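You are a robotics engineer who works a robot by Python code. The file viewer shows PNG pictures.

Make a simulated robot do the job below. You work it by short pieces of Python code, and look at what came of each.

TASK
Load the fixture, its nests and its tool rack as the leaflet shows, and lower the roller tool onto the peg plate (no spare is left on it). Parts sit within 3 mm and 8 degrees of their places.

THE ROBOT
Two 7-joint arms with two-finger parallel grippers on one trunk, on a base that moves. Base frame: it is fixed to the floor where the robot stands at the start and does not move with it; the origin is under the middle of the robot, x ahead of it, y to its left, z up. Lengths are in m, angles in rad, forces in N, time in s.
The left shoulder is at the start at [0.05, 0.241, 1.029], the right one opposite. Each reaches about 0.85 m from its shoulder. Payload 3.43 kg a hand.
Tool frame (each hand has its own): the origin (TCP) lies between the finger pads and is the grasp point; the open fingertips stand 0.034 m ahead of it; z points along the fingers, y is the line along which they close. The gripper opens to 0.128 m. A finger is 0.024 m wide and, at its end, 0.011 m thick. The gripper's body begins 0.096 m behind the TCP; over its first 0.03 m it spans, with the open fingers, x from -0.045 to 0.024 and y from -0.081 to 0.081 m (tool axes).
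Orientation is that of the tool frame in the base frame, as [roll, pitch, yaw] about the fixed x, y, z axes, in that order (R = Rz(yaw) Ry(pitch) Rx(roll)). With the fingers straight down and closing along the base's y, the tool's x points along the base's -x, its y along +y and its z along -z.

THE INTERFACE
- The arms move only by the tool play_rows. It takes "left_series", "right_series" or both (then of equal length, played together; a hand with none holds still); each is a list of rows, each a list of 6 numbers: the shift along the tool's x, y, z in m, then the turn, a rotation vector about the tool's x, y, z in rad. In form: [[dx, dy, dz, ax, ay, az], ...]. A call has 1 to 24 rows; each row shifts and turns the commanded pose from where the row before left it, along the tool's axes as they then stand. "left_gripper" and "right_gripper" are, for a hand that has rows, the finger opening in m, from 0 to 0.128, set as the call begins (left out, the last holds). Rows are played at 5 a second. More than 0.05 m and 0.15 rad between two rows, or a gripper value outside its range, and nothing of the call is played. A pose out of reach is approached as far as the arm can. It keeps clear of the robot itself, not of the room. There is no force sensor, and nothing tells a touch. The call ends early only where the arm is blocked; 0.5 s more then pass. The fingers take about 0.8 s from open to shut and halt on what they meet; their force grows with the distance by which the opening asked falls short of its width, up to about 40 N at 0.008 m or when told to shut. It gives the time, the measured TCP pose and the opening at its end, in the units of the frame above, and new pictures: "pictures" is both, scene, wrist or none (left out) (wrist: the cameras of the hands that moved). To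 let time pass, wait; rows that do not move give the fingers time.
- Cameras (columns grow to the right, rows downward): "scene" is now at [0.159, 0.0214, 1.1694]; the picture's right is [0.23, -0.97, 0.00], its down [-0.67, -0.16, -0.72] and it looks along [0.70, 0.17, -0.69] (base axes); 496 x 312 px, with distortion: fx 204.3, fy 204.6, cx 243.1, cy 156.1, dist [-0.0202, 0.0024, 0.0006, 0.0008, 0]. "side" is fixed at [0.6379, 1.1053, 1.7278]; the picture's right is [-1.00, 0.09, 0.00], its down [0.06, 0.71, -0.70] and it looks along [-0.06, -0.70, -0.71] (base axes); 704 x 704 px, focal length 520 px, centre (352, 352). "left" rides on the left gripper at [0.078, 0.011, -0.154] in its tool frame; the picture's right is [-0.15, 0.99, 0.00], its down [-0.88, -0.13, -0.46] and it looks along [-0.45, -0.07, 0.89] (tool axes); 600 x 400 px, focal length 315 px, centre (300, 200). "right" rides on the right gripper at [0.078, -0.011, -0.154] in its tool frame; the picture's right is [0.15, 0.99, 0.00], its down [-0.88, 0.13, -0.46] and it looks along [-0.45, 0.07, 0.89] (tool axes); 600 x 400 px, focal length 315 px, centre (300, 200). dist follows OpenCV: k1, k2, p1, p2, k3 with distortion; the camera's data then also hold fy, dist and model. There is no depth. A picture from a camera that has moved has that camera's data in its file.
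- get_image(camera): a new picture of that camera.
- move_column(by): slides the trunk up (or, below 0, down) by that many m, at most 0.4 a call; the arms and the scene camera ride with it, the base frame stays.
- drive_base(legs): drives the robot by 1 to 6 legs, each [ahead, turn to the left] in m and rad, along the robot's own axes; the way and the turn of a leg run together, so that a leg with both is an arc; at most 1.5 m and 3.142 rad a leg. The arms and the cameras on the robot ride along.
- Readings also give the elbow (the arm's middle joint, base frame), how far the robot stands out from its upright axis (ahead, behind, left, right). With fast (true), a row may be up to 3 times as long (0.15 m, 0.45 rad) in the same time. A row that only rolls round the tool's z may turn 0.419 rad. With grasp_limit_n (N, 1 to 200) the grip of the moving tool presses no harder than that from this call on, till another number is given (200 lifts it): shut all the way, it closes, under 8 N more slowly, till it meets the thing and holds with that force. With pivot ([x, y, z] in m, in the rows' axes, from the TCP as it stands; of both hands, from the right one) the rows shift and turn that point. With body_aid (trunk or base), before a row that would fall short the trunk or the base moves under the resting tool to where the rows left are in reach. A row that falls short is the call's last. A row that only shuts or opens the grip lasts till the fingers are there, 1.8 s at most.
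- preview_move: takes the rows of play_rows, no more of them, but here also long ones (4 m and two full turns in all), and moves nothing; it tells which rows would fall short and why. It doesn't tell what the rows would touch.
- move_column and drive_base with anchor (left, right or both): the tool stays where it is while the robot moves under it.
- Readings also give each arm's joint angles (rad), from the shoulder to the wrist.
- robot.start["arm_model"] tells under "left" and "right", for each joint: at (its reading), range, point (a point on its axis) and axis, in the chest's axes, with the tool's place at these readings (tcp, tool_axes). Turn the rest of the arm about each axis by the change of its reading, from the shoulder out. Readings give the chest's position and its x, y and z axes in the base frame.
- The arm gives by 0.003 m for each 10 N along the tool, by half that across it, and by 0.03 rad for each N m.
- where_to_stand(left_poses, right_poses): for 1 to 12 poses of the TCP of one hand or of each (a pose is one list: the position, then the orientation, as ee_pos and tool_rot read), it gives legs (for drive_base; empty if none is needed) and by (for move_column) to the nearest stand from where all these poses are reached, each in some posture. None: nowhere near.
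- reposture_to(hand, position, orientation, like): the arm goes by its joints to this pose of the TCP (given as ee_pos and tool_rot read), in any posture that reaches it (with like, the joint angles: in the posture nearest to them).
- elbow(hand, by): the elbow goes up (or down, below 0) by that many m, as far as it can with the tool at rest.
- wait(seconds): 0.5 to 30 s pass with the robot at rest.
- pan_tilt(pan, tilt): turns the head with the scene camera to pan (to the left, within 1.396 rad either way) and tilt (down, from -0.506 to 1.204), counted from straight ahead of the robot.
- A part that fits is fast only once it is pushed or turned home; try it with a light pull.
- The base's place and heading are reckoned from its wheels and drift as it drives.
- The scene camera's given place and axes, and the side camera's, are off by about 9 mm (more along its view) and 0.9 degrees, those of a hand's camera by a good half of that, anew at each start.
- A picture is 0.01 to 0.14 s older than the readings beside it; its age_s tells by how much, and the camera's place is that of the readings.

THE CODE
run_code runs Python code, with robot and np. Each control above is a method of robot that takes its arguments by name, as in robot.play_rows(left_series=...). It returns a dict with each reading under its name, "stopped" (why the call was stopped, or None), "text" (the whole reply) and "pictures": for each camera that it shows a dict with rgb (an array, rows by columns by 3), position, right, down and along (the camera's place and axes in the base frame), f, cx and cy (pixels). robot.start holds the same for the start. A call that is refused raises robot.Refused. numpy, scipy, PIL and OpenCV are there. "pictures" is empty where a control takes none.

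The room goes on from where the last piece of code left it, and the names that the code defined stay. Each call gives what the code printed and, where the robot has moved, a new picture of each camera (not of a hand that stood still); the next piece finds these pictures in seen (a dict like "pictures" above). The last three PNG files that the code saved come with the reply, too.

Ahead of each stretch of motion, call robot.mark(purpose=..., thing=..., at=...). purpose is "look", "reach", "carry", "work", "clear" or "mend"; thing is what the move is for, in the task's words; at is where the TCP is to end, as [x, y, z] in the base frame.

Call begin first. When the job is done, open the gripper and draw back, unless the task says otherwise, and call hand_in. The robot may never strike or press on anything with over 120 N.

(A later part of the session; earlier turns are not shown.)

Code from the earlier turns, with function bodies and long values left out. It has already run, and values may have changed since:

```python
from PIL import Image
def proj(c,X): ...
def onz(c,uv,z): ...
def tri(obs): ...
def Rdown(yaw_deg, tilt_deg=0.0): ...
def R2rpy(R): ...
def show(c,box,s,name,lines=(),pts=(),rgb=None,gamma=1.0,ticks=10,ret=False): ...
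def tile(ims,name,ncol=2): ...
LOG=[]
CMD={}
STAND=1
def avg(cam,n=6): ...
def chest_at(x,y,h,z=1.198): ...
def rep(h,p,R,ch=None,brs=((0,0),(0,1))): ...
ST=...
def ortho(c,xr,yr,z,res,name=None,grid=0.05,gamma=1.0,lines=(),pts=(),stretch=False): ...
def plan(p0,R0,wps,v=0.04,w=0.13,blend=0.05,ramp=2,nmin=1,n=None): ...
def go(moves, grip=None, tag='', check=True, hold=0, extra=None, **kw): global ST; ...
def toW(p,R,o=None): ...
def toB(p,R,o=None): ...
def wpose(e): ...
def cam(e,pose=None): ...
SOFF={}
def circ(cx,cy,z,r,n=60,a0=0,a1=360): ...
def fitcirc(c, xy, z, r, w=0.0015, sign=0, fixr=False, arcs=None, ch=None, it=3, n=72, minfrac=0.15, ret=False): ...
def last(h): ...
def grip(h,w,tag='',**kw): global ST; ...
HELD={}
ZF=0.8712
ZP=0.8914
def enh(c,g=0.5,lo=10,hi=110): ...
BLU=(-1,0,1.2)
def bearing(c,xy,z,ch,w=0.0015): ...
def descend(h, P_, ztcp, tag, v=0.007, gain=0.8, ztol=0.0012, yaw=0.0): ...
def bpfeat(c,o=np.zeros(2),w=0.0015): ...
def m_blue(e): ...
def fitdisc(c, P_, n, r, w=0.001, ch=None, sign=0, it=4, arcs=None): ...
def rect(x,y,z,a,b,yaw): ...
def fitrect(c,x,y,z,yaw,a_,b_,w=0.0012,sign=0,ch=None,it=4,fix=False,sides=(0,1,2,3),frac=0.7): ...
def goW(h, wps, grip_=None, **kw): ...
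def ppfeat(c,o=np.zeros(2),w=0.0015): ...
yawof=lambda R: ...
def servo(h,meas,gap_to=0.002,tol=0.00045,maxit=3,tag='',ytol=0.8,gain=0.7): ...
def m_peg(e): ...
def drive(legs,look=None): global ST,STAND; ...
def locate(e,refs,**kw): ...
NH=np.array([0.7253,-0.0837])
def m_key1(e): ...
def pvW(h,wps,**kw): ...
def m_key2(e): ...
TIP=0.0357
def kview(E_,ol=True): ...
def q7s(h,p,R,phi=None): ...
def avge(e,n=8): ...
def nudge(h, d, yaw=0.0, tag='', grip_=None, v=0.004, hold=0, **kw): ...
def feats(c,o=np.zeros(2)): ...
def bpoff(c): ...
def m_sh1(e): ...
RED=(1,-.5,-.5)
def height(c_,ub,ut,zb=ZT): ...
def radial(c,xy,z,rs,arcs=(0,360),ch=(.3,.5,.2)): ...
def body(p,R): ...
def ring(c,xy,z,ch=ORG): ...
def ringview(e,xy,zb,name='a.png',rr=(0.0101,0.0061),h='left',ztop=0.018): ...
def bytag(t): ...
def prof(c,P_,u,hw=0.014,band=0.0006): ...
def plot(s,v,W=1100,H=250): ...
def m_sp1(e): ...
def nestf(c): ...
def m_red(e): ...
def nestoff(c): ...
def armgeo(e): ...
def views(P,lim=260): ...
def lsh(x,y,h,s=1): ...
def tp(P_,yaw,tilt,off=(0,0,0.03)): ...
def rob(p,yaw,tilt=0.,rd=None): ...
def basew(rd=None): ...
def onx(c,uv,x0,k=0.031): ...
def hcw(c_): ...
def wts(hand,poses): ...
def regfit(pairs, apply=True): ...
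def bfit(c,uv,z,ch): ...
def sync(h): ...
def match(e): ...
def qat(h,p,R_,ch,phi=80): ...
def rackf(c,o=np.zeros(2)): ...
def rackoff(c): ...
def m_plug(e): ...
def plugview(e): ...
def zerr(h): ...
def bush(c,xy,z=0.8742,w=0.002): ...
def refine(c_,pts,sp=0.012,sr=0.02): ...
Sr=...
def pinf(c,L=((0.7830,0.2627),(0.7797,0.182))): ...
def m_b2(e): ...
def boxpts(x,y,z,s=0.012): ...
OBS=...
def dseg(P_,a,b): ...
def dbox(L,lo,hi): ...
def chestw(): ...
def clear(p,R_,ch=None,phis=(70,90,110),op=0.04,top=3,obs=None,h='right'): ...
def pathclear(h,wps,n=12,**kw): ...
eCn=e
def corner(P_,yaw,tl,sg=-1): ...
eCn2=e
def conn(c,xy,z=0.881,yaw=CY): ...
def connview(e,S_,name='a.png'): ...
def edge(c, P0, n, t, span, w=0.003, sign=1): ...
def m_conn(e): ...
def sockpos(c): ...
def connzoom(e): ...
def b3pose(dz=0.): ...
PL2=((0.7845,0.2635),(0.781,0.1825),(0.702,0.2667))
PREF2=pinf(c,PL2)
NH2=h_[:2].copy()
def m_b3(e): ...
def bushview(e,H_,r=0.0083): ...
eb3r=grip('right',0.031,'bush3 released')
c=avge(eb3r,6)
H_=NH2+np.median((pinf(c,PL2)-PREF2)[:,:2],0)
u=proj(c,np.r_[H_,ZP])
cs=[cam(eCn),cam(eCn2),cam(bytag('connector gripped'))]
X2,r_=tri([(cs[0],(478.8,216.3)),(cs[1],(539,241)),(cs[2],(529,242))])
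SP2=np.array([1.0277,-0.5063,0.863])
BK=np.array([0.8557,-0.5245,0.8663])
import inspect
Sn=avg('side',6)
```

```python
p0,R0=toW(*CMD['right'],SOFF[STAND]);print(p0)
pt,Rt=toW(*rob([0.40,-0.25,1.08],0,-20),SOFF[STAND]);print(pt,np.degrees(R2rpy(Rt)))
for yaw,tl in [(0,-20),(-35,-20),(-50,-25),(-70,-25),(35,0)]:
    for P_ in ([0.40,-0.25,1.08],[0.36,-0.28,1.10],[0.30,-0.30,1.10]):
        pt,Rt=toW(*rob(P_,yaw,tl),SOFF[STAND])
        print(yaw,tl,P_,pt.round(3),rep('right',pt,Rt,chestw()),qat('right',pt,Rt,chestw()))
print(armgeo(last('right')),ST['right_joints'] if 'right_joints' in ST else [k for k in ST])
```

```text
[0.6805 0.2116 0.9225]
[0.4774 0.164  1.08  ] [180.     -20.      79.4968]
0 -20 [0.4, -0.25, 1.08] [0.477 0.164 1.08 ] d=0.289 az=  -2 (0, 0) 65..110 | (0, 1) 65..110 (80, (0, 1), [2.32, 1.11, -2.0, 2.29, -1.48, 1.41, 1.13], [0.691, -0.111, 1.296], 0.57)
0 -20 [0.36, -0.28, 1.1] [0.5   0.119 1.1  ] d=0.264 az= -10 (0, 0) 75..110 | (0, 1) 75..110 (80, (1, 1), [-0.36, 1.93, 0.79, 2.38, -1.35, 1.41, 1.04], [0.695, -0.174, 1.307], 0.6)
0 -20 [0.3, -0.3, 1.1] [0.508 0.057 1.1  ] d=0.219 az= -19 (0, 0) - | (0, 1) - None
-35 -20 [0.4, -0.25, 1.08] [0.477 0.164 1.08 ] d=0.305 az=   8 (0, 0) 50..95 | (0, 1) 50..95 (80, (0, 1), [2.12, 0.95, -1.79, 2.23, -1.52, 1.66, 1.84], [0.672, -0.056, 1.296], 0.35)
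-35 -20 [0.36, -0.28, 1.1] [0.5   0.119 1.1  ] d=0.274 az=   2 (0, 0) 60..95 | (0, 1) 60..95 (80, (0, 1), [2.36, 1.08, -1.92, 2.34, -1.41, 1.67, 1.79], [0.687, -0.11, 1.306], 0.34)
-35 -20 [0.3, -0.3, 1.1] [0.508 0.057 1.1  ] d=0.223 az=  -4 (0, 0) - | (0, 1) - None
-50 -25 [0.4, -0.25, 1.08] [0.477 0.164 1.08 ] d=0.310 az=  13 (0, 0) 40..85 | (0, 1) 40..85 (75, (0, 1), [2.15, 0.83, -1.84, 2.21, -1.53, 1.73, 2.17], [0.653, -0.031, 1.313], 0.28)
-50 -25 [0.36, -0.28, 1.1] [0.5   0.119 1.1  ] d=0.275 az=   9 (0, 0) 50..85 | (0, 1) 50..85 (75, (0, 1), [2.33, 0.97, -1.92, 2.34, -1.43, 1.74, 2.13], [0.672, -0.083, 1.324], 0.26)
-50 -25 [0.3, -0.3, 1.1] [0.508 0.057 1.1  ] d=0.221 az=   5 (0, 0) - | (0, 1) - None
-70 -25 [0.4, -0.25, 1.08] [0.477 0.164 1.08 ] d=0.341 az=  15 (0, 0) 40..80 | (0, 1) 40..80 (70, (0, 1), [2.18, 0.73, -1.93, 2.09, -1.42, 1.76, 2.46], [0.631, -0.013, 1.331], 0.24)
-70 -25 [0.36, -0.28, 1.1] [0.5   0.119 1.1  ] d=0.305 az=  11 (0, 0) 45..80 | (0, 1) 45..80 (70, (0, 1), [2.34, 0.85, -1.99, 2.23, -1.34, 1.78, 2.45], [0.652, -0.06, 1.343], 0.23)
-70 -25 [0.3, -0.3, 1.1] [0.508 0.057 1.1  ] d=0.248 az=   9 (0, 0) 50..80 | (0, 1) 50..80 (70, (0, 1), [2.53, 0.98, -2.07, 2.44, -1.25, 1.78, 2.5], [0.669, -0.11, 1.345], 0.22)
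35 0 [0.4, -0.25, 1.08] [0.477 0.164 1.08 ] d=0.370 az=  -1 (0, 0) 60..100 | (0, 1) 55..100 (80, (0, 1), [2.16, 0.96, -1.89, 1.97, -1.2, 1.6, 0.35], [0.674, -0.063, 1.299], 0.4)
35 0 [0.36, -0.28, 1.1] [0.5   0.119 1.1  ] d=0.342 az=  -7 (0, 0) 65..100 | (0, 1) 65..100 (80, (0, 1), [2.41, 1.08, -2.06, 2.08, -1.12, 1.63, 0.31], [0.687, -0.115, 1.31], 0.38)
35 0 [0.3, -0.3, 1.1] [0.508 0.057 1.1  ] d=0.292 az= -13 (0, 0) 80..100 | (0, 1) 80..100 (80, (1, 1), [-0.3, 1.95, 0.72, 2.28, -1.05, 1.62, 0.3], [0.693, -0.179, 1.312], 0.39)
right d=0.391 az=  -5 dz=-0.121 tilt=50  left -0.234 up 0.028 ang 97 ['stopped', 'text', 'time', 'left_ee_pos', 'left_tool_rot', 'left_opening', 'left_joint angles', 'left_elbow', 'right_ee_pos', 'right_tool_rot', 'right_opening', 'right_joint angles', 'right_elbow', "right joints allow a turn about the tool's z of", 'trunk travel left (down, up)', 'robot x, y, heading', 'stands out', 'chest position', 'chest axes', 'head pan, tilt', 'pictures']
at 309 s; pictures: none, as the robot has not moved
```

```python
print(ST['right_joint angles'],ST['right_elbow'],ST['chest position'],ST['trunk travel left (down, up)'],ST['stands out'])
SHF=np.array([1.0358,-0.4469,0.871]);SPF=np.array([1.0277,-0.5063,0.8597]);NHF=np.r_[NH[:2],0.876]
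for (bx,by,hd) in [(0.143,-0.60,88),(0.143,-0.62,88),(0.143,-0.565,80),(0.143,-0.585,80)]:
  for zc in (1.195,1.222):
    ch=chest_at(bx,by,hd,zc);print('--',bx,by,hd,zc)
    for nm,P_,yts in [('shaft',SHF,[(10,-16),(30,-18),(10,-20)]),('spacer',SPF,[(0,-14),(20,-16)]),('nest',NHF,[(55,-16),(55,-20)])]:
        for yaw,tl in yts:
            p,R=corner(P_,yaw,tl);print('  ',nm,yaw,tl,clear(p,R,ch,op=0.03),'|',rep('right',p,R,ch,brs=((0,1),)))
```

```text
[1.391, 0.995, -1.74, 1.89, -2.501, 1.798, 2.157] [0.6861, -0.052, 1.1602] [0.1613, -0.1882, 1.1964] [-0.368, 0.033] [0.524, 0.28, 0.561, 0.556]
-- 0.143 -0.6 88 1.195
   shaft 10 -16 d=0.599 lever/fore 8 pad/fing 16 guard/elbow 46 | d=0.599 az= -78 (0, 1) -155..5 75..155
   shaft 30 -18 d=0.595 pad/fing 15 lever/fore 24 guard/elbow 42 | d=0.595 az= -81 (0, 1) -150..25 85..165
   shaft 10 -20 d=0.581 pad/fing 16 lever/fore 17 guard/elbow 33 | d=0.581 az= -78 (0, 1) -155..20 90..155
   spacer 0 -14 d=0.594 guard/elbow 38 lever/fore 38 tray/fing 52 | d=0.594 az= -83 (0, 1) -160..15 90..155
   spacer 20 -16 d=0.587 guard/elbow 33 lever/fore 56 tray/fing 61 | d=0.587 az= -85 (0, 1) -150..5 95..160
   nest 55 -16 d=0.523 lever/elbow 35 ghead/elbow 43 guard/elbow 75 | d=0.523 az= -34 (0, 1) -155..-30 60..160
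   nest 55 -20 d=0.506 lever/elbow 28 ghead/elbow 39 guard/elbow 58 | d=0.506 az= -34 (0, 1) -155..-25 60..155
-- 0.143 -0.6 88 1.222
   shaft 10 -16 d=0.602 lever/fore 11 pad/fing 16 guard/elbow 63 | d=0.602 az= -78 (0, 1) -155..-25 55..155
   shaft 30 -18 d=0.599 pad/fing 15 lever/fore 25 guard/elbow 58 | d=0.599 az= -81 (0, 1) -150..-5 25..30 70..165
   shaft 10 -20 d=0.585 pad/fing 16 lever/fore 17 guard/elbow 48 | d=0.585 az= -78 (0, 1) -155..25 80..155
   spacer 0 -14 d=0.598 lever/fore 37 tray/fing 52 guard/elbow 54 | d=0.598 az= -83 (0, 1) -160..20 75..155
   spacer 20 -16 d=0.591 guard/elbow 49 lever/fore 55 tray/fing 61 | d=0.591 az= -85 (0, 1) -150..5 85..160
   nest 55 -16 d=0.527 lever/elbow 42 ghead/elbow 56 guard/elbow 84 | d=0.527 az= -34 (0, 1) -155..-30 55..155
   nest 55 -20 d=0.509 lever/elbow 34 ghead/elbow 51 guard/elbow 67 | d=0.509 az= -34 (0, 1) -155..-30 60..155
-- 0.143 -0.62 88 1.195
   shaft 10 -16 d=0.603 lever/fore 9 pad/fing 16 guard/elbow 50 | d=0.603 az= -76 (0, 1) -160..-15 60..155
   shaft 30 -18 d=0.598 pad/fing 15 lever/fore 27 guard/elbow 44 | d=0.598 az= -79 (0, 1) -150..10 80..165
   shaft 10 -20 d=0.585 pad/fing 16 lever/fore 20 guard/elbow 34 | d=0.585 az= -76 (0, 1) -155..30 85..155
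   spacer 0 -14 d=0.596 guard/elbow 39 lever/fore 42 tray/fing 52 | d=0.596 az= -81 (0, 1) -160..25 80..155
   spacer 20 -16 d=0.589 guard/elbow 33 lever/fore 61 tray/fing 61 | d=0.589 az= -83 (0, 1) -155..10 90..160
   nest 55 -16 d=0.539 lever/elbow 45 ghead/elbow 53 guard/elbow 79 | d=0.539 az= -32 (0, 1) -160..-30 55..155
   nest 55 -20 d=0.522 lever/elbow 36 ghead/elbow 47 guard/elbow 61 | d=0.522 az= -32 (0, 1) -155..-30 60..155
-- 0.143 -0.62 88 1.222
   shaft 10 -16 d=0.606 lever/fore 12 pad/fing 16 column/fore 66 | d=0.606 az= -76 (0, 1) -160..-35 40..155
   shaft 30 -18 d=0.601 pad/fing 15 lever/fore 27 guard/elbow 61 | d=0.601 az= -79 (0, 1) -150..-25 55..165
   shaft 10 -20 d=0.589 pad/fing 16 lever/fore 20 guard/elbow 50 | d=0.589 az= -76 (0, 1) -155..-5 40..40 75..155
   spacer 0 -14 d=0.600 lever/fore 40 tray/fing 52 guard/elbow 56 | d=0.600 az= -81 (0, 1) -160..-20 35..35 65..155
   spacer 20 -16 d=0.593 guard/elbow 49 lever/fore 59 tray/fing 61 | d=0.593 az= -83 (0, 1) -150..15 80..160
   nest 55 -16 d=0.543 lever/elbow 52 ghead/elbow 65 guard/elbow 88 | d=0.543 az= -32 (0, 1) -155..-30 55..155
   nest 55 -20 d=0.526 lever/elbow 42 ghead/elbow 59 guard/elbow 70 | d=0.526 az= -32 (0, 1) -155..-30 55..155
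-- 0.143 -0.565 80 1.195
   shaft 10 -16 d=0.596 lever/fore 11 pad/fing 16 guard/elbow 43 | d=0.596 az= -70 (0, 1) -155..-15 65..155
   shaft 30 -18 d=0.592 pad/fing 15 lever/fore 28 guard/elbow 39 | d=0.592 az= -73 (0, 1) -150..-5 75..165
   shaft 10 -20 d=0.578 pad/fing 16 lever/fore 19 guard/elbow 30 | d=0.578 az= -70 (0, 1) -155..0 80..155
   spacer 0 -14 d=0.591 guard/elbow 35 lever/fore 41 tray/fing 52 | d=0.591 az= -75 (0, 1) -160..0 75..155
   spacer 20 -16 d=0.584 guard/elbow 31 lever/fore 59 tray/fing 61 | d=0.584 az= -77 (0, 1) -150..30 85..160
   nest 55 -16 d=0.521 lever/elbow 31 ghead/elbow 40 guard/elbow 75 | d=0.521 az= -25 (0, 1) -155..-30 55..160
   nest 55 -20 d=0.503 lever/elbow 24 ghead/elbow 36 guard/elbow 58 | d=0.503 az= -25 (0, 1) -155..-35 55..155
-- 0.143 -0.565 80 1.222
   shaft 10 -16 d=0.599 lever/fore 13 pad/fing 16 guard/elbow 59 | d=0.599 az= -70 (0, 1) -155..-30 50..155
   shaft 30 -18 d=0.595 pad/fing 15 lever/fore 28 guard/elbow 55 | d=0.595 az= -73 (0, 1) -150..-20 55..165
   shaft 10 -20 d=0.582 pad/fing 16 lever/fore 20 guard/elbow 46 | d=0.582 az= -70 (0, 1) -155..-15 70..155
   spacer 0 -14 d=0.594 lever/fore 40 guard/elbow 52 tray/fing 52 | d=0.594 az= -75 (0, 1) -160..-20 60..155
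   spacer 20 -16 d=0.588 guard/elbow 46 lever/fore 57 tray/fing 61 | d=0.588 az= -77 (0, 1) -150..0 35..35 75..160
   nest 55 -16 d=0.524 lever/elbow 38 ghead/elbow 52 guard/elbow 83 | d=0.524 az= -25 (0, 1) -155..-35 55..155
   nest 55 -20 d=0.507 lever/elbow 31 ghead/elbow 48 guard/elbow 66 | d=0.507 az= -25 (0, 1) -155..-35 55..155
-- 0.143 -0.585 80 1.195
   shaft 10 -16 d=0.599 lever/fore 13 pad/fing 16 guard/elbow 46 | d=0.599 az= -68 (0, 1) -160..-20 55..155
   shaft 30 -18 d=0.595 pad/fing 15 lever/fore 31 guard/elbow 42 | d=0.595 az= -71 (0, 1) -150..-15 65..165
   shaft 10 -20 d=0.582 pad/fing 16 lever/fore 22 guard/elbow 32 | d=0.582 az= -68 (0, 1) -155..-10 75..155
   spacer 0 -14 d=0.593 guard/elbow 37 lever/fore 45 tray/fing 52 | d=0.593 az= -73 (0, 1) -160..-10 70..155
   spacer 20 -16 d=0.585 guard/elbow 32 tray/fing 61 lever/fore 64 | d=0.585 az= -75 (0, 1) -155..15 80..160
   nest 55 -16 d=0.537 lever/elbow 41 ghead/elbow 50 guard/elbow 78 | d=0.537 az= -24 (0, 1) -160..-35 50..155
   nest 55 -20 d=0.519 lever/elbow 32 ghead/elbow 44 guard/elbow 60 | d=0.519 az= -24 (0, 1) -155..-35 55..155
-- 0.143 -0.585 80 1.222
   shaft 10 -16 d=0.603 lever/fore 15 pad/fing 16 guard/elbow 63 | d=0.603 az= -68 (0, 1) -160..-35 45..155
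   shaft 30 -18 d=0.598 pad/fing 15 lever/fore 31 guard/elbow 57 | d=0.598 az= -71 (0, 1) -150..-25 50..165
   shaft 10 -20 d=0.585 pad/fing 16 lever/fore 23 guard/elbow 48 | d=0.585 az= -68 (0, 1) -155..-20 60..155
   spacer 0 -14 d=0.596 lever/fore 44 tray/fing 52 guard/elbow 53 | d=0.596 az= -73 (0, 1) -160..-25 55..155
   spacer 20 -16 d=0.589 guard/elbow 47 tray/fing 61 lever/fore 62 | d=0.589 az= -75 (0, 1) -150..-15 65..160
   nest 55 -16 d=0.540 lever/elbow 48 ghead/elbow 62 guard/elbow 87 | d=0.540 az= -24 (0, 1) -155..-35 50..155
   nest 55 -20 d=0.523 lever/elbow 39 ghead/elbow 56 guard/elbow 69 | d=0.523 az= -24 (0, 1) -155..-35 55..155
at 309 s; pictures: none, as the robot has not moved
```

```python
Pt=np.array([0.63,0.19,1.09]);Rt=Rdown(40,-25)
for dy in (0,-0.15,-0.3,-0.4):
    print(dy,clear(Pt+[-0.01,dy,0],Rt,chest_at(0.146,-0.184+dy,79.7,1.196),op=0.03,phis=(70,90,110,120)))
wps=[(p0+[-0.004,0,0.05],R0,0.02),(Pt,Rt)]
print(pvW('right',wps))
robot.mark(purpose='clear',thing='third bush on the peg plate',at=list(map(float,toB(Pt,Rt)[0])))
e=goW('right',wps,None,tag='clear bush3',v=0.04)
print(armgeo(e),ST['right_elbow'],ST['right_joint angles'])
c=cam(e);Image.fromarray(np.asarray(c['rgb']).astype(np.uint8)).resize((1200,800),Image.BICUBIC).save('a.png')
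```

```text
0 d=0.356 ghead/elbow 207 column/elbow 231 lever/elbow 235
-0.15 d=0.356 ghead/elbow 85 lever/elbow 110 column/elbow 116
-0.3 d=0.356 lever/elbow 32 ghead/elbow 42 column/elbow 79
-0.4 d=0.356 lever/elbow 13 guard/elbow 57 ghead/elbow 58
every row is in reach
right t=311.3 pos [0.6343 0.1847 1.0925] err mm [1.5 0.4 2.5] mrad [3.6 2.3 4.7] open 0.0311 q [ 1.75  1.25 -1.41  2.03 -1.81  1.78  1.39] el [ 0.71 -0.12  1.22] stop None
right d=0.354 az= -16 dz=0.108 tilt=25  left -0.245 up -0.034 ang 82 [0.7117, -0.1228, 1.2231] [1.749, 1.25, -1.407, 2.03, -1.812, 1.782, 1.391]
at 311 s; pictures: scene, right, side, a.png
```

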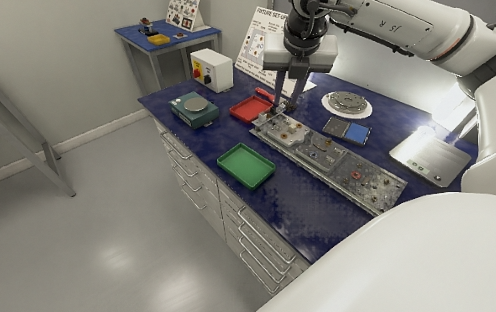

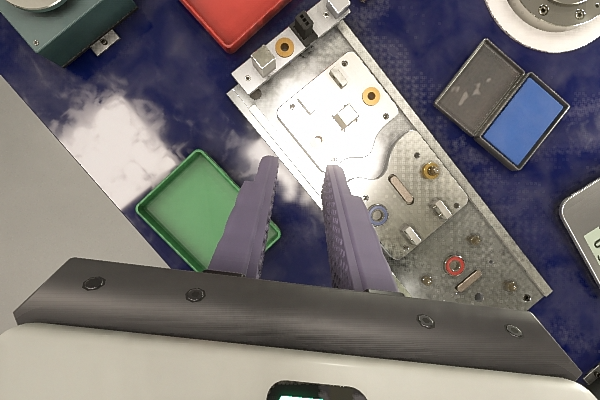

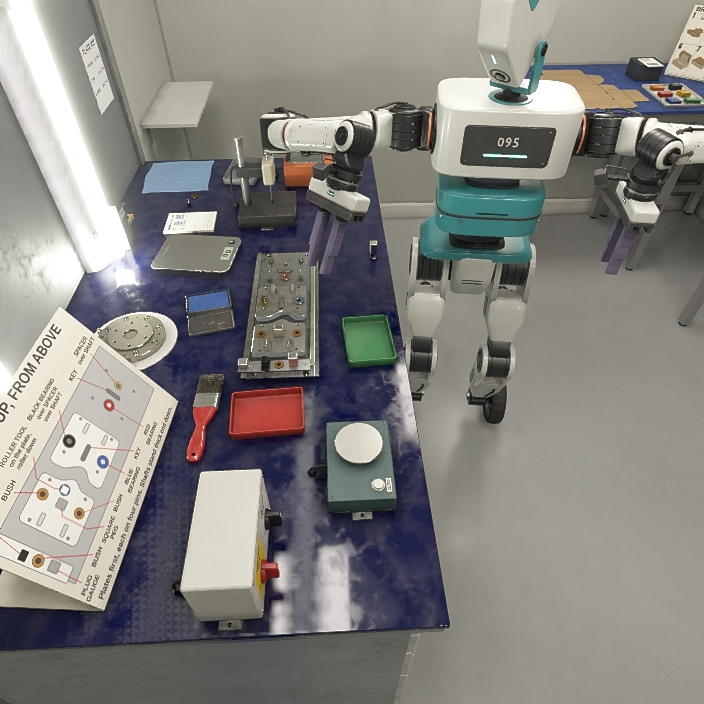

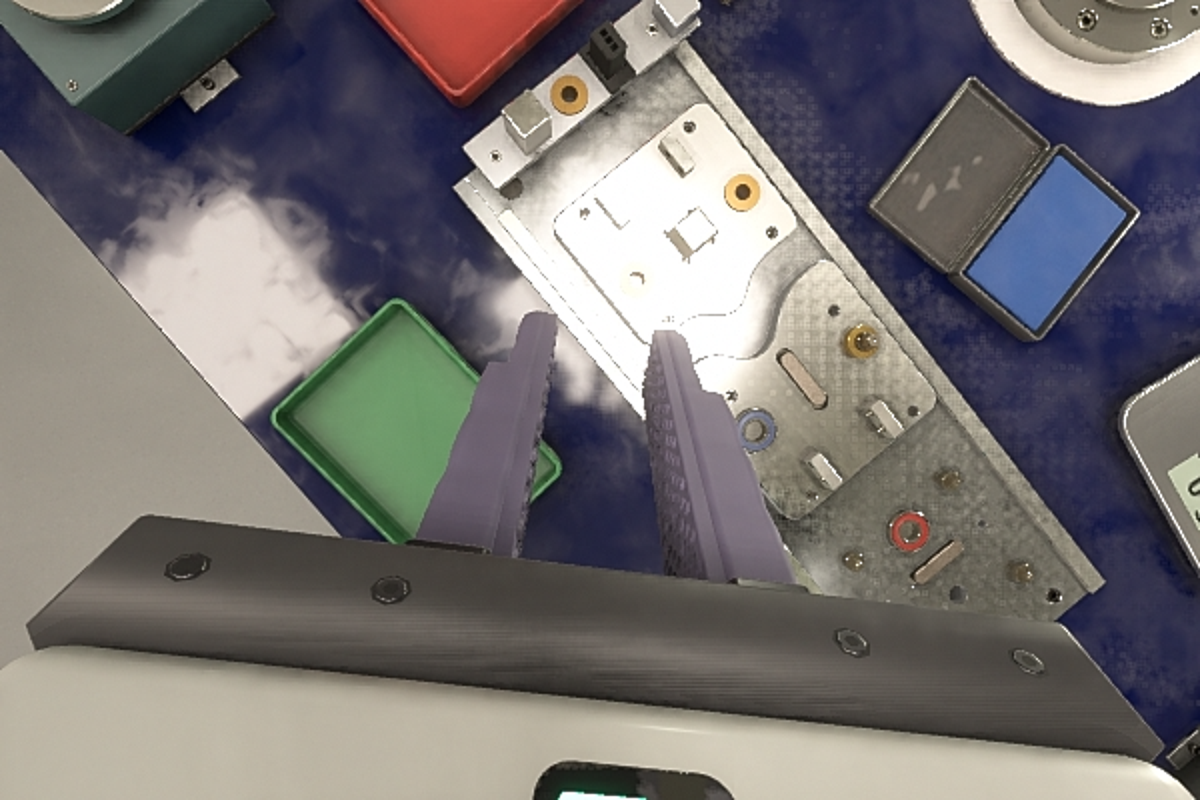

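```python
robot.mark(purpose='reach',thing='second shaft',at=[1.03,-0.45,0.905])
z0=ST['chest position'][2]
rd=robot.move_column(by=0.025);dz=rd['chest position'][2]-z0;print(rd['stopped'],dz,rd['trunk travel left (down, up)'],rd['right_ee_pos'],rd['left_ee_pos'])
for h in CMD: CMD[h]=(CMD[h][0]+[0,0,dz],CMD[h][1])
ST=rd
es=drive([[-0.03,np.radians(8)],[-0.17,0]]);b=basew();print(b,np.degrees(b[2]),ST['right_elbow'])
```

```text
None 0.02190000000000003 [-0.393, 0.008] [0.634, 0.1842, 1.1158] [-0.009, 0.2007, 1.086]
None [0.15, -0.3908, 1.527] [0.1503, -0.3964, 1.2214] [0.487, 0.28, 0.561, 0.594] 314.2
left t=314.2 pos [-0.0739 -0.0351  1.0874] err mm [-0.2 -1.7  4.8] mrad [ 8.8 -2.5  1.4] open 0.0351 q [ 1.95  1.06 -1.63  2.19  1.87 -1.68  2.69] el [-0.34 -0.16  1.28] stop None
right t=314.2 pos [0.5647 0.0391 1.1172] err mm [ 0.8 -0.9  5.8] mrad [7.  2.  4.2] open 0.0311 q [ 1.76  1.25 -1.42  2.03 -1.81  1.78  1.39] el [ 0.69 -0.26  1.25] stop None
[ 0.1476 -0.385   1.5288] 87.59618195592297 [0.6862, -0.2551, 1.2478]
at 314 s; pictures: scene, right, left, side
```

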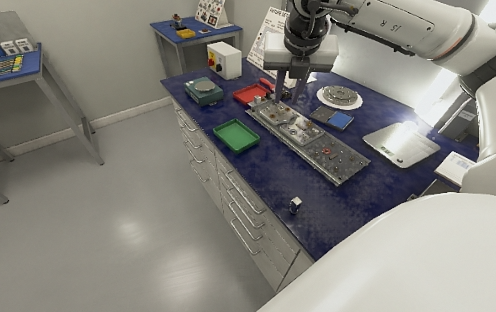

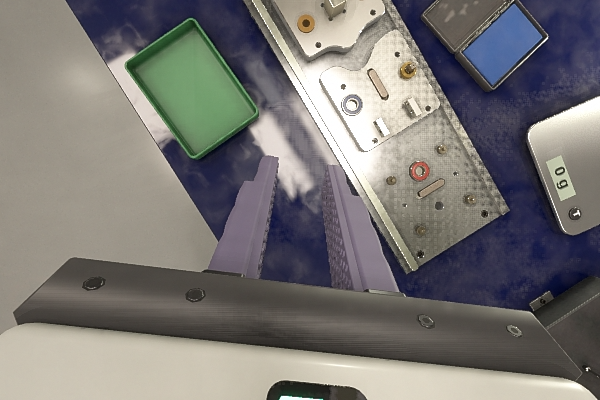

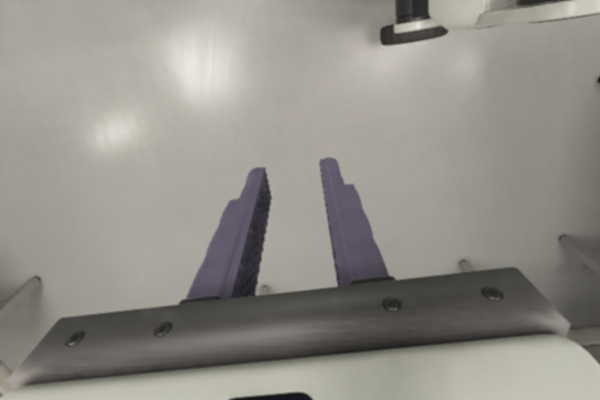

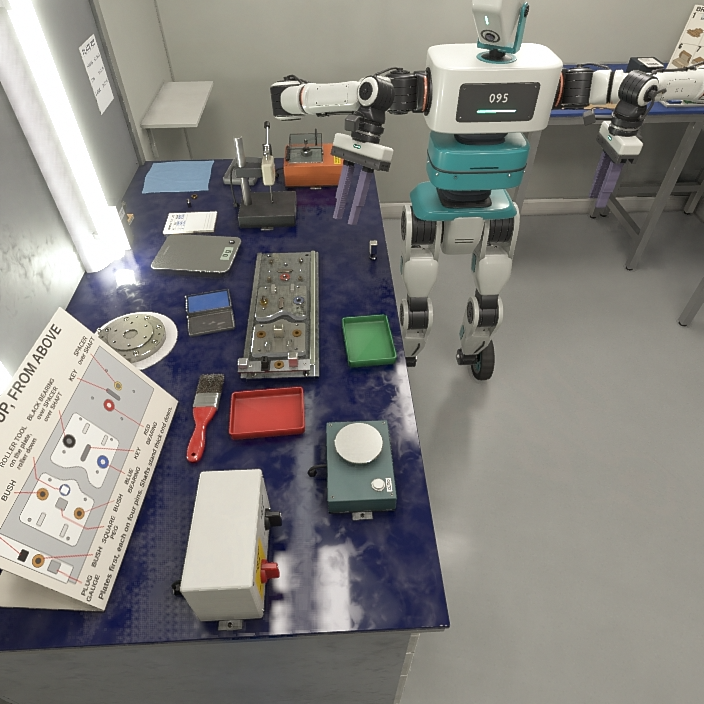

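```python
e=es['right'];c=avge(e,6)
bb=bearing(c,np.array([0.6915,0.0979]),0.8945,BLU,w=0.004)[0];rb=bearing(c,np.array([0.7281,-0.027]),0.8742,RED,w=0.004)[0];print(bb,rb)
ortho(c,(0.62,0.84),(-0.16,0.2),0.885,0.0004,'a.png',grid=0.02,lines=[(circ(0.6915,0.0979,0.885,0.012),(0,255,0))])
for uv in [(600,113),(700,113),(530,113)]:
    print(uv,[onz(Sr,uv,z).round(2).tolist() for z in (0.7,0.8,0.9)])
print(onz(Sr,(632,268),0.0))
SC5=hcw(avg('scene',8));SD5=avg('side',8)
u=proj(SC5,[0.48,-0.112,0.89]);print(u,proj(Sr,[0.48,-0.112,0.89]))
u2=proj(Sr,[0.48,-0.112,0.89])
tile([show(SC5,(u[0]-20,u[1]-20,u[0]+20,u[1]+20),12,None),show(dict(Sr,rgb=SD5['rgb']),(u2[0]-20,u2[1]-20,u2[0]+20,u2[1]+20),12,None)],'b.png')
```

```text
[0.6918 0.0964 0.0112 0.    ] [ 0.7275 -0.0286  0.0122  0.0001]
(600, 113) [[-0.86, -1.51, 0.7], [-0.71, -1.26, 0.8], [-0.57, -1.01, 0.9]]
(700, 113) [[-1.38, -1.49, 0.7], [-1.19, -1.24, 0.8], [-0.99, -0.99, 0.9]]
(530, 113) [[-0.5, -1.53, 0.7], [-0.38, -1.27, 0.8], [-0.27, -1.02, 0.9]]
[-1.1351 -1.12    0.    ]
[297.1838 206.7121] [373.6676 249.9449]
at 314 s; pictures: a.png, b.png
```

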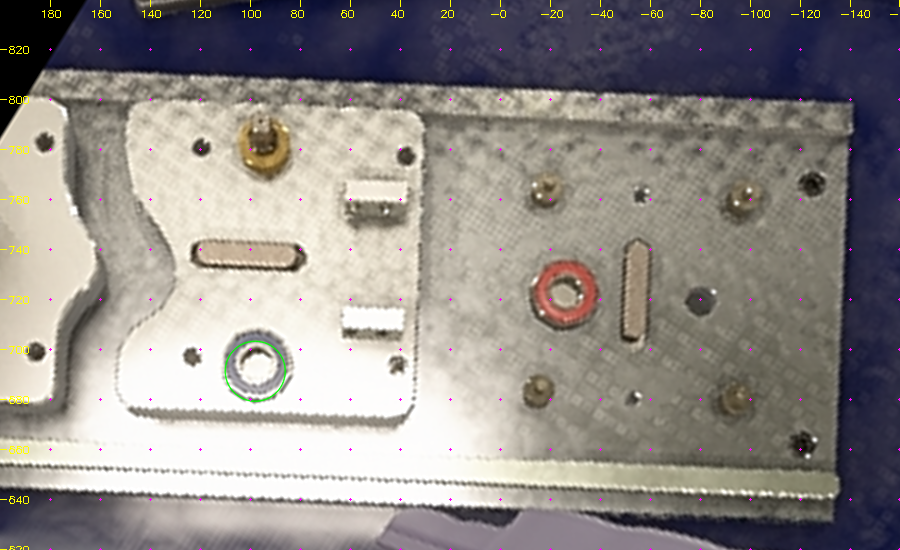

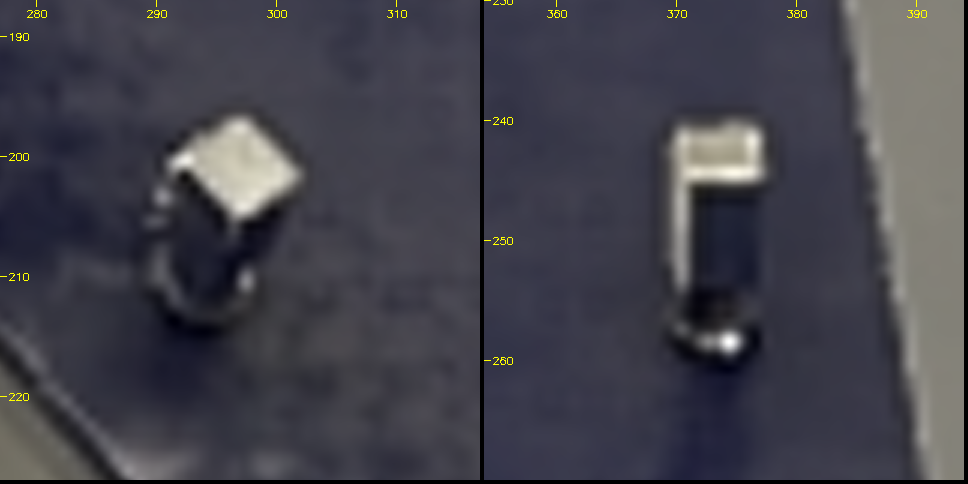

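```python
regfit([((bb[0]+rb[0])/2*np.array([1,0])+(bb[1]+rb[1])/2*np.array([0,1]),np.array([(0.6915+0.7281)/2,(0.0979-0.027)/2]))])
es=drive([[-0.168,0],[-0.025,np.radians(-7.5)]],look=(-1.2,0.55));b=basew();print(b,np.degrees(b[2]),ST['right_elbow'],ST['chest position'])
e=es['right'];c=avge(e,6)
ortho(c,(0.44,0.84),(-0.3,0.1),0.8742,0.0004,'a.png',grid=0.02,lines=[(circ(0.7281,-0.027,0.8742,0.012),(0,255,0))])
SC6=hcw(avg('scene',8));Image.fromarray(SC6['rgb']).resize((1488,936),Image.BICUBIC).save('b.png')
```

```text
before mm [[0.1, 1.5]] turn mrad 0.0 resid [[0.0, 0.0]]
SOFF [-0.003   0.0071  0.0018] base [ 0.1477 -0.3835  1.5288]
None [0.1367, -0.5927, 1.4] [0.1402, -0.5923, 1.2213] [0.49, 0.28, 0.561, 0.593] 316.6
left t=316.6 pos [-0.0366 -0.2059  1.087 ] err mm [-0.7 -1.9  4.2] mrad [ 3.1 -3.4  2. ] open 0.0351 q [ 1.95  1.06 -1.63  2.18  1.88 -1.68  2.69] el [-0.32 -0.3   1.28] stop None
right t=316.6 pos [ 0.6058 -0.2123  1.1164] err mm [ 0.  -0.6  4.7] mrad [2.3 2.  3.5] open 0.0311 q [ 1.76  1.25 -1.42  2.03 -1.81  1.78  1.39] el [ 0.69 -0.52  1.25] stop None
[ 0.1348 -0.5854  1.4018] 80.31961795776152 [0.6871, -0.5195, 1.2487] [0.1402, -0.5923, 1.2213]
at 318 s; pictures: scene, right, left, side, a.png, b.png
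```

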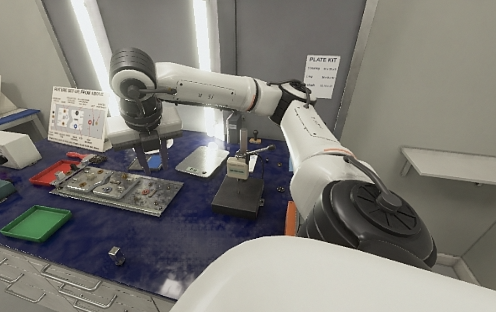

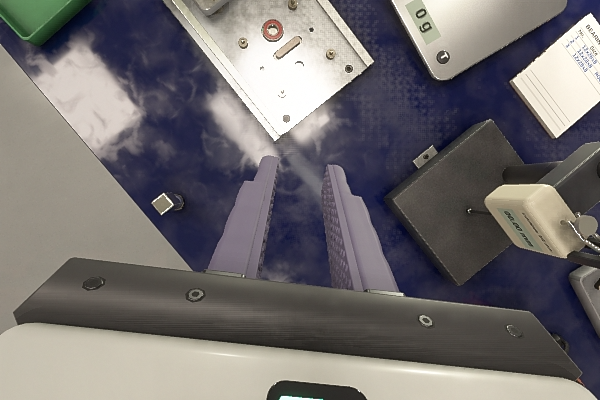

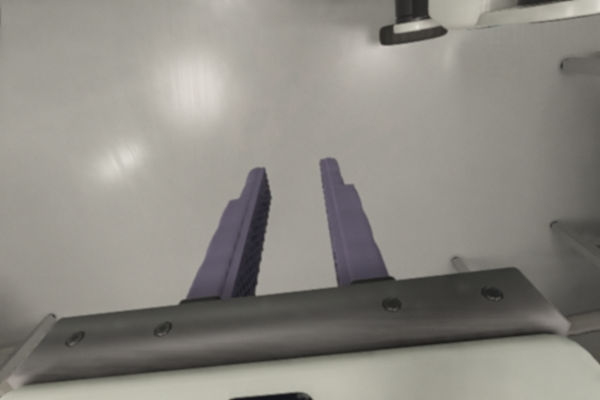

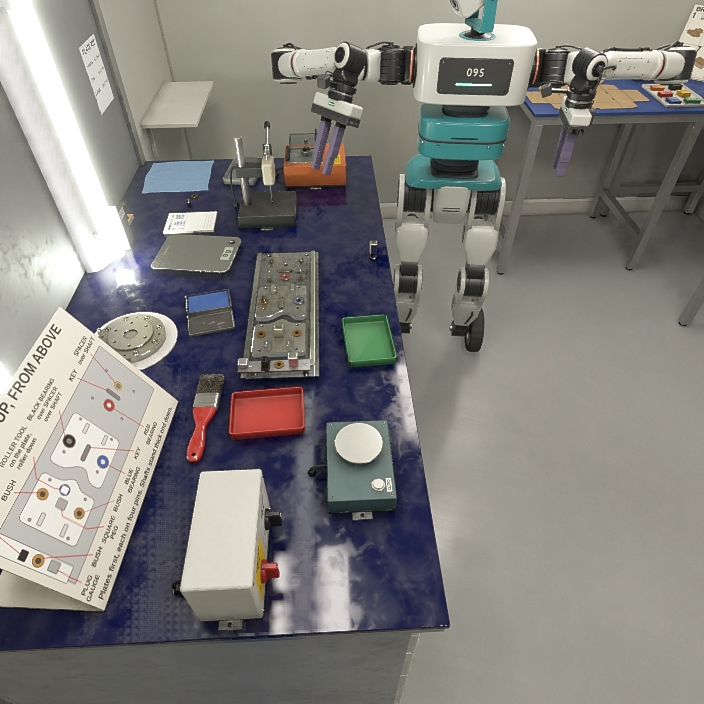

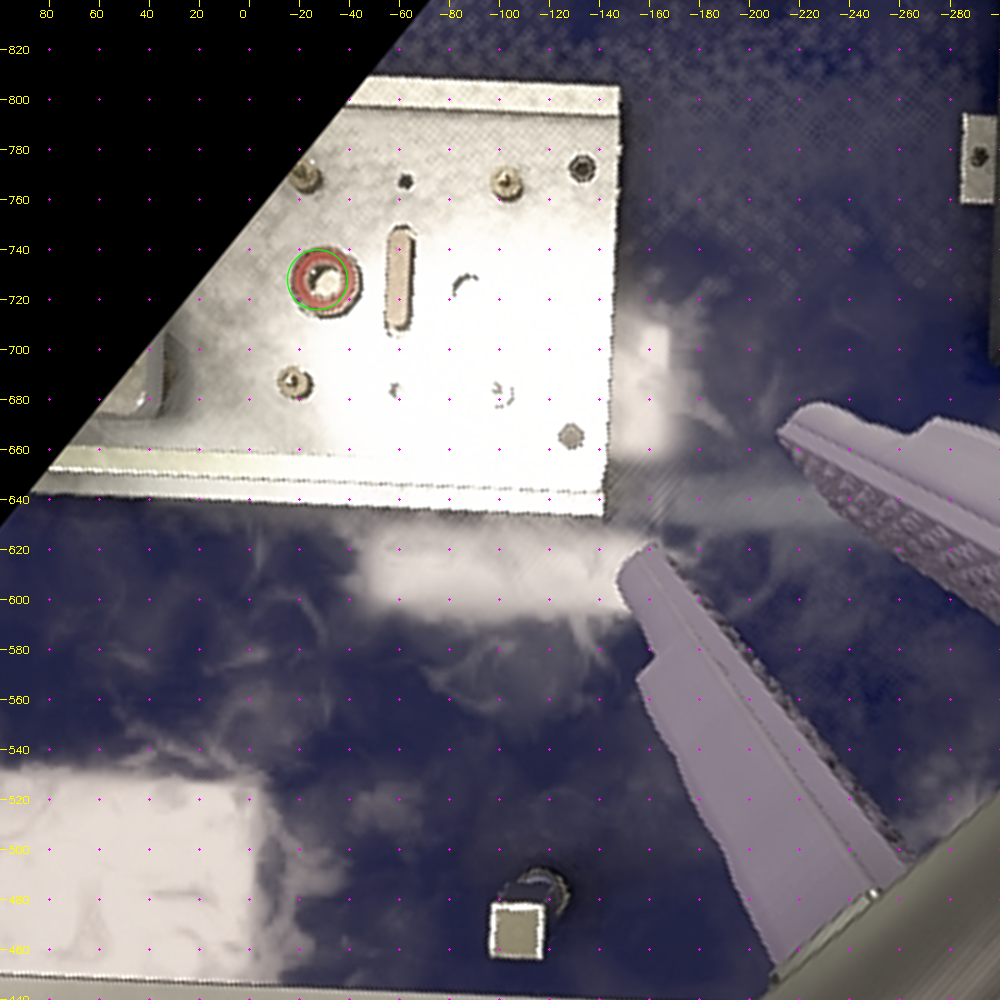

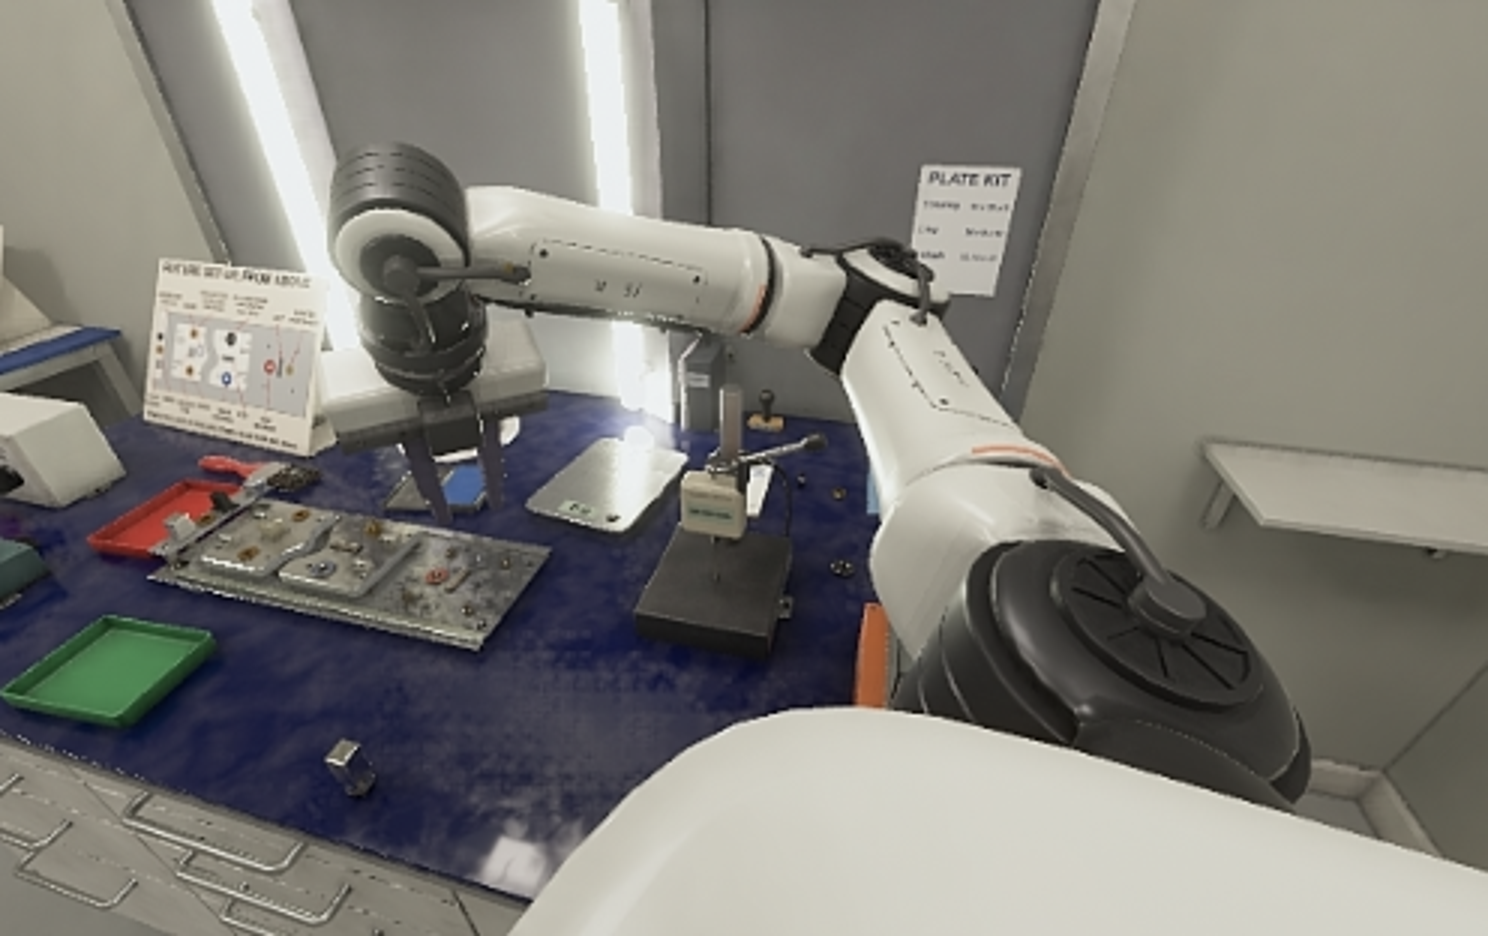

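```python
rb=bearing(c,np.array([0.7275,-0.030]),0.8742,RED,w=0.003)[0];hA=fitcirc(c,(0.7675,-0.0623),ZF,0.0028,w=0.0015,sign=1);print(rb,hA)
regfit([((rb[:2]+hA[:2])/2,np.array([(0.7281+0.7693)/2,(-0.027-0.0585)/2]))])
for h in CMD: CMD[h]=(CMD[h][0]+[0,0,0.003],CMD[h][1])
E_ROL=e
ch=chestw();print(ch[0])
for yaw,tl in [(30,-20),(35,-20),(40,-22),(45,-24),(20,-20)]:
    p,R=corner(SHF,yaw,tl);print(yaw,tl,p.round(3),clear(p,R,op=0.03,top=4),'|',rep('right',p,R,ch,brs=((0,1),)))
for yaw,tl in [(35,-20),(40,-22),(50,-20),(55,-22),(45,-22)]:
    p,R=corner(NHF,yaw,tl);print('nest',yaw,tl,p.round(3),clear(p,R,op=0.03,top=4),'|',rep('right',p,R,ch,brs=((0,1),)))
print(X2,SP2,BK,NH)
```

```text
[ 0.7278 -0.03    0.0121  0.0001] [ 0.7684 -0.0614  0.0029  0.0001]
before mm [[0.6, 2.9]] turn mrad 0.0 resid [[0.0, 0.0]]
SOFF [-0.0024  0.01    0.0018] base [ 0.1354 -0.5824  1.4018]
[ 0.1391 -0.5834  1.2213]
30 -20 [ 1.035 -0.447  0.909] d=0.593 pad/fing 15 lever/fore 33 guard/elbow 53 garm/body 59 | d=0.593 az= -72 (0, 1) -150..-20 60..165
35 -20 [ 1.035 -0.447  0.909] d=0.596 pad/fing 15 lever/fore 35 guard/elbow 55 garm/body 63 | d=0.596 az= -72 (0, 1) -145..-25 55..165
40 -22 [ 1.034 -0.448  0.909] d=0.593 pad/fing 16 lever/fore 44 guard/elbow 51 garm/body 69 | d=0.593 az= -73 (0, 1) -145..-20 60..170
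45 -24 [ 1.033 -0.449  0.908] d=0.591 pad/fing 18 guard/elbow 48 lever/fore 52 garm/body 76 | d=0.591 az= -75 (0, 1) -140..-15 65..175
20 -20 [ 1.035 -0.447  0.909] d=0.589 pad/fing 16 lever/fore 27 guard/elbow 50 garm/body 60 | d=0.589 az= -70 (0, 1) -150..-20 60..160
nest 35 -20 [ 0.725 -0.084  0.914] d=0.528 lever/elbow 52 ghead/elbow 62 guard/elbow 85 garm/elbow 105 | d=0.528 az= -22 (0, 1) -165..-35 50..145
nest 40 -22 [ 0.724 -0.085  0.914] d=0.518 lever/elbow 46 ghead/elbow 57 guard/elbow 73 garm/elbow 102 | d=0.518 az= -22 (0, 1) -165..-35 50..150
nest 50 -20 [ 0.725 -0.084  0.914] d=0.523 lever/elbow 43 ghead/elbow 58 guard/elbow 72 garm/elbow 103 | d=0.523 az= -24 (0, 1) -160..-35 55..155
nest 55 -22 [ 0.724 -0.086  0.914] d=0.514 lever/elbow 37 ghead/elbow 55 guard/elbow 61 garm/elbow 101 | d=0.514 az= -25 (0, 1) -155..-35 55..155
nest 45 -22 [ 0.724 -0.085  0.914] d=0.516 lever/elbow 43 ghead/elbow 56 guard/elbow 69 garm/elbow 102 | d=0.516 az= -23 (0, 1) -160..-35 55..150
[ 1.0358 -0.4469  0.8841] [ 1.0277 -0.5063  0.863 ] [ 0.8557 -0.5245  0.8663] [ 0.7253 -0.0837]
at 318 s; pictures: none, as the robot has not moved
```

```python
for e_ in LOG:
    t=e_['tag']
    if 'sh' in t and 'bush' not in t or 'sp' in t:
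        try:
            p,R=wpose(e_);lowc=min((p+R@[sx*0.012,0,TIP])[2] for sx in (1,-1))
            print(e_['id'],t,e_['hand'],p.round(4),'tilt %.1f'%np.degrees(np.arccos(-R[2,2])),'low %.4f'%lowc,'op %.4f'%e_['rd'][e_['hand']+'_opening'])
        except Exception as ex: print(t,ex)
print(HELD['left'],HELD['right'])
```

```text
90 over shaft1 left [ 0.8376 -0.0229  0.966 ] tilt 0.2 low 0.9303 op 0.0298
91 at shaft1 left [ 0.8435 -0.0278  0.9054] tilt 0.2 low 0.8697 op 0.0240
92 shaft1 gripped left [ 0.8433 -0.0268  0.9052] tilt 0.2 low 0.8695 op 0.0240
93 shaft1 gripped left [ 0.8432 -0.0269  0.9051] tilt 0.2 low 0.8694 op 0.0109
94 shaft1 over hole left [0.7781 0.0943 0.9567] tilt 0.2 low 0.9210 op 0.0108
95 shaft1 low left [0.7769 0.0926 0.9401] tilt 0.3 low 0.9044 op 0.0108
96 shaft1 fine left [0.7764 0.0931 0.9389] tilt 0.3 low 0.9032 op 0.0108
97 shaft1 fine left [0.7766 0.0931 0.9389] tilt 0.3 low 0.9032 op 0.0108
98 shaft1 in left [0.7765 0.0949 0.934 ] tilt 0.1 low 0.8983 op 0.0108
99 shaft1 in 2 left [0.7764 0.0947 0.93  ] tilt 0.2 low 0.8943 op 0.0108
100 shaft1 released left [0.7764 0.0944 0.9288] tilt 0.3 low 0.8931 op 0.0236
101 over spacer1 left [0.9054 0.6221 0.9498] tilt 7.7 low 0.9128 op 0.0335
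102 at spacer1 left [0.9227 0.6326 0.8972] tilt 8.2 low 0.8602 op 0.0316
103 spacer1 adj left [0.9206 0.633  0.8967] tilt 8.1 low 0.8597 op 0.0316
104 spacer1 gripped left [0.9206 0.6333 0.8967] tilt 8.2 low 0.8597 op 0.0187
105 spacer1 over shaft left [0.7779 0.095  0.9659] tilt 8.1 low 0.9289 op 0.0187
106 spacer1 low left [0.7788 0.095  0.9456] tilt 8.0 low 0.9086 op 0.0188
107 spacer1 eased left [0.7789 0.0963 0.949 ] tilt 8.1 low 0.9119 op 0.0188
108 spacer1 on stub left [0.7755 0.0966 0.9394] tilt 8.1 low 0.9024 op 0.0188
109 spacer1 fine left [0.7768 0.094  0.9373] tilt 8.1 low 0.9003 op 0.0188
110 spacer1 fine left [0.7771 0.0955 0.9366] tilt 8.1 low 0.8995 op 0.0188
111 spacer1 down left [0.7773 0.0954 0.9357] tilt 8.0 low 0.8987 op 0.0187
112 spacer1 shifted left [0.7778 0.0967 0.9364] tilt 8.1 low 0.8994 op 0.0187
113 spacer1 down 2 left [0.7772 0.0957 0.9364] tilt 8.1 low 0.8994 op 0.0187
114 spacer1 slide left [0.7776 0.0967 0.9365] tilt 8.0 low 0.8995 op 0.0187
115 spacer1 loosened left [0.7778 0.0969 0.936 ] tilt 8.1 low 0.8990 op 0.0257
(array([-0.0006, -0.0001,  0.0323]), array([[ 0.0318, -0.9995, -0.0023],
       [-0.9995, -0.0318,  0.0037],
       [-0.0038,  0.0022, -1.    ]])) (array([-0.0068,  0.0002,  0.031 ]), array([[ 0.5339, -0.3396,  0.7743],
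       [-0.5376, -0.8432,  0.0009],
       [ 0.6526, -0.4168, -0.6328]]))
at 318 s; pictures: none, as the robot has not moved
```

```python
YS,TS=38,-21
az=np.array([np.cos(np.radians(YS)),np.sin(np.radians(YS)),0])
def shgrasp(xy,zlow=0.868,ahead=0.0045): return corner(np.r_[xy[:2],zlow]-az*ahead,YS,TS)
pg,Rg=shgrasp(X2);print(pg)
pv=pg-Rg[:,2]*0.055
wps=[(np.array([0.80,-0.17,1.12]),Rdown(40,-27),0.1),(np.array([0.97,-0.28,1.10]),Rdown(40,-27),0.08),(np.array([1.012,-0.44,1.04]),Rdown(38,-22),0.04),(pv,Rg)]
pathclear('right',wps,n=18,op=0.03,phis=(70,90,110))
print(pvW('right',wps))
```

```text
[ 1.031  -0.4506  0.9056]
   [ 0.617 -0.2    1.115] d=0.363 lever/elbow 45 guard/elbow 108 ghead/elbow 112
   [ 0.642 -0.196  1.116] d=0.377 lever/elbow 45 guard/elbow 107 ghead/elbow 116
   [ 0.679 -0.19   1.117] d=0.399 lever/elbow 47 guard/elbow 107 ghead/elbow 123
   [ 0.716 -0.184  1.118] d=0.424 lever/elbow 50 guard/elbow 109 ghead/elbow 128
   [ 0.754 -0.182  1.118] d=0.447 lever/elbow 54 guard/elbow 112 column/body 127
   [ 0.792 -0.186  1.117] d=0.468 lever/elbow 57 column/body 104 guard/elbow 114
   [ 0.828 -0.196  1.115] d=0.487 lever/elbow 61 column/body 86 guard/elbow 115
   [ 0.862 -0.211  1.112] d=0.503 lever/elbow 66 column/body 75 guard/elbow 117
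   [ 0.894 -0.231  1.109] d=0.517 column/body 70 lever/elbow 71 guard/elbow 119
   [ 0.925 -0.253  1.105] d=0.531 column/body 71 lever/elbow 76 guard/elbow 120
   [ 0.951 -0.279  1.098] d=0.543 column/body 68 lever/elbow 81 guard/elbow 121
   [ 0.972 -0.309  1.088] d=0.551 column/body 60 lever/elbow 87 garm/fing 115
   [ 0.986 -0.342  1.077] d=0.554 column/body 46 lever/fore 93 garm/fing 106
   [ 0.995 -0.376  1.064] d=0.556 column/body 35 lever/fore 95 garm/fing 105
   [ 1.004 -0.41   1.051] d=0.559 column/body 38 lever/fore 98 garm/body 101
   [ 1.011 -0.438  1.028] d=0.563 column/body 54 garm/body 87 guard/elbow 96
   [ 1.014 -0.453  0.993] d=0.565 column/body 66 garm/body 70 guard/elbow 79
   [ 1.015 -0.463  0.957] d=0.568 guard/elbow 63 pad/fing 65 garm/body 65
every row is in reach
at 318 s; pictures: scene, side
```

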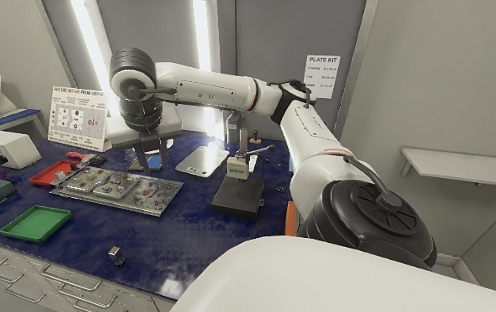

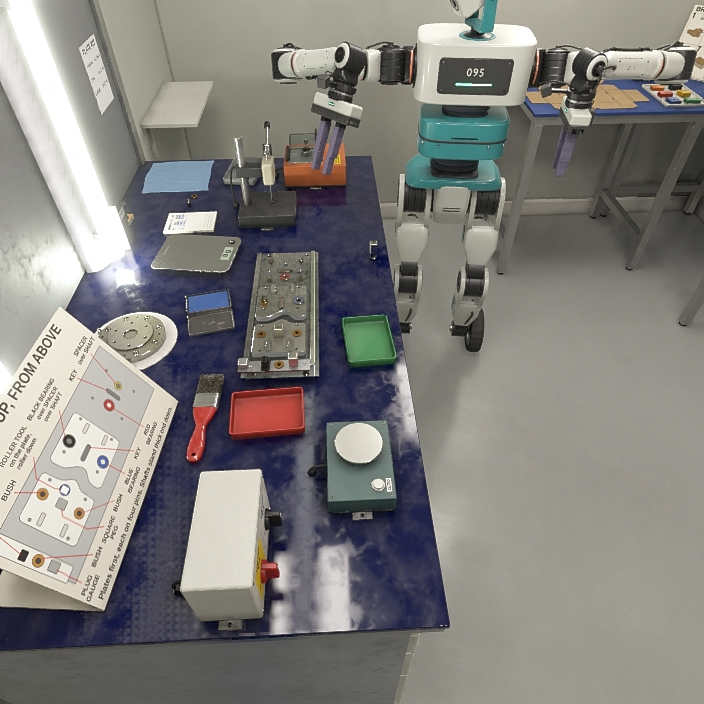

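```python
wps=[(np.array([0.80,-0.17,1.12]),Rdown(40,-27),0.1),(np.array([0.98,-0.28,1.11]),Rdown(40,-27),0.08),(np.array([1.022,-0.445,1.06]),Rdown(38,-23),0.04),(pv,Rg)]
robot.mark(purpose='reach',thing='second shaft',at=list(map(float,toB(pg,Rg)[0])))
e=goW('right',wps,0.028,tag='over shaft2',v=0.036)
print(armgeo(e),wpose(e)[0],pv)
c=avge(e,6);u=proj(c,X2)
L=[(proj(c,circ(*X2[:2],z_,r_)),col) for z_,r_,col in [(0.885,0.004,(0,255,255)),(0.876,0.006,(255,0,0)),(0.859,0.006,(255,255,0))]]+[(proj(c,circ(*SP2,0.01)),(0,255,0))]
tile([show(enh(c,0.7,10,220),(u[0]-30,u[1]-25,u[0]+30,u[1]+35),9,None,ticks=5,lines=L_) for L_ in (L,[])],'a.png')
Image.fromarray(c['rgb']).resize((1200,800),Image.BICUBIC).save('b.png')
```

```text
right t=322.6 pos [ 1.0197 -0.4731  0.9567] err mm [ 2.4 -0.2  0.4] mrad [ 4.5 -1.1  2.8] open 0.0279 q [ 1.59  1.71 -1.78  0.86 -1.39  1.06 -0.15] el [ 0.69 -0.66  1.21] stop None
right d=0.572 az= -74 dz=-0.046 tilt=21  left -0.107 up 0.016 ang 98 [ 1.0171 -0.463   0.957 ] [ 1.0155 -0.4628  0.957 ]
at 323 s; pictures: scene, right, side, a.png, b.png
```

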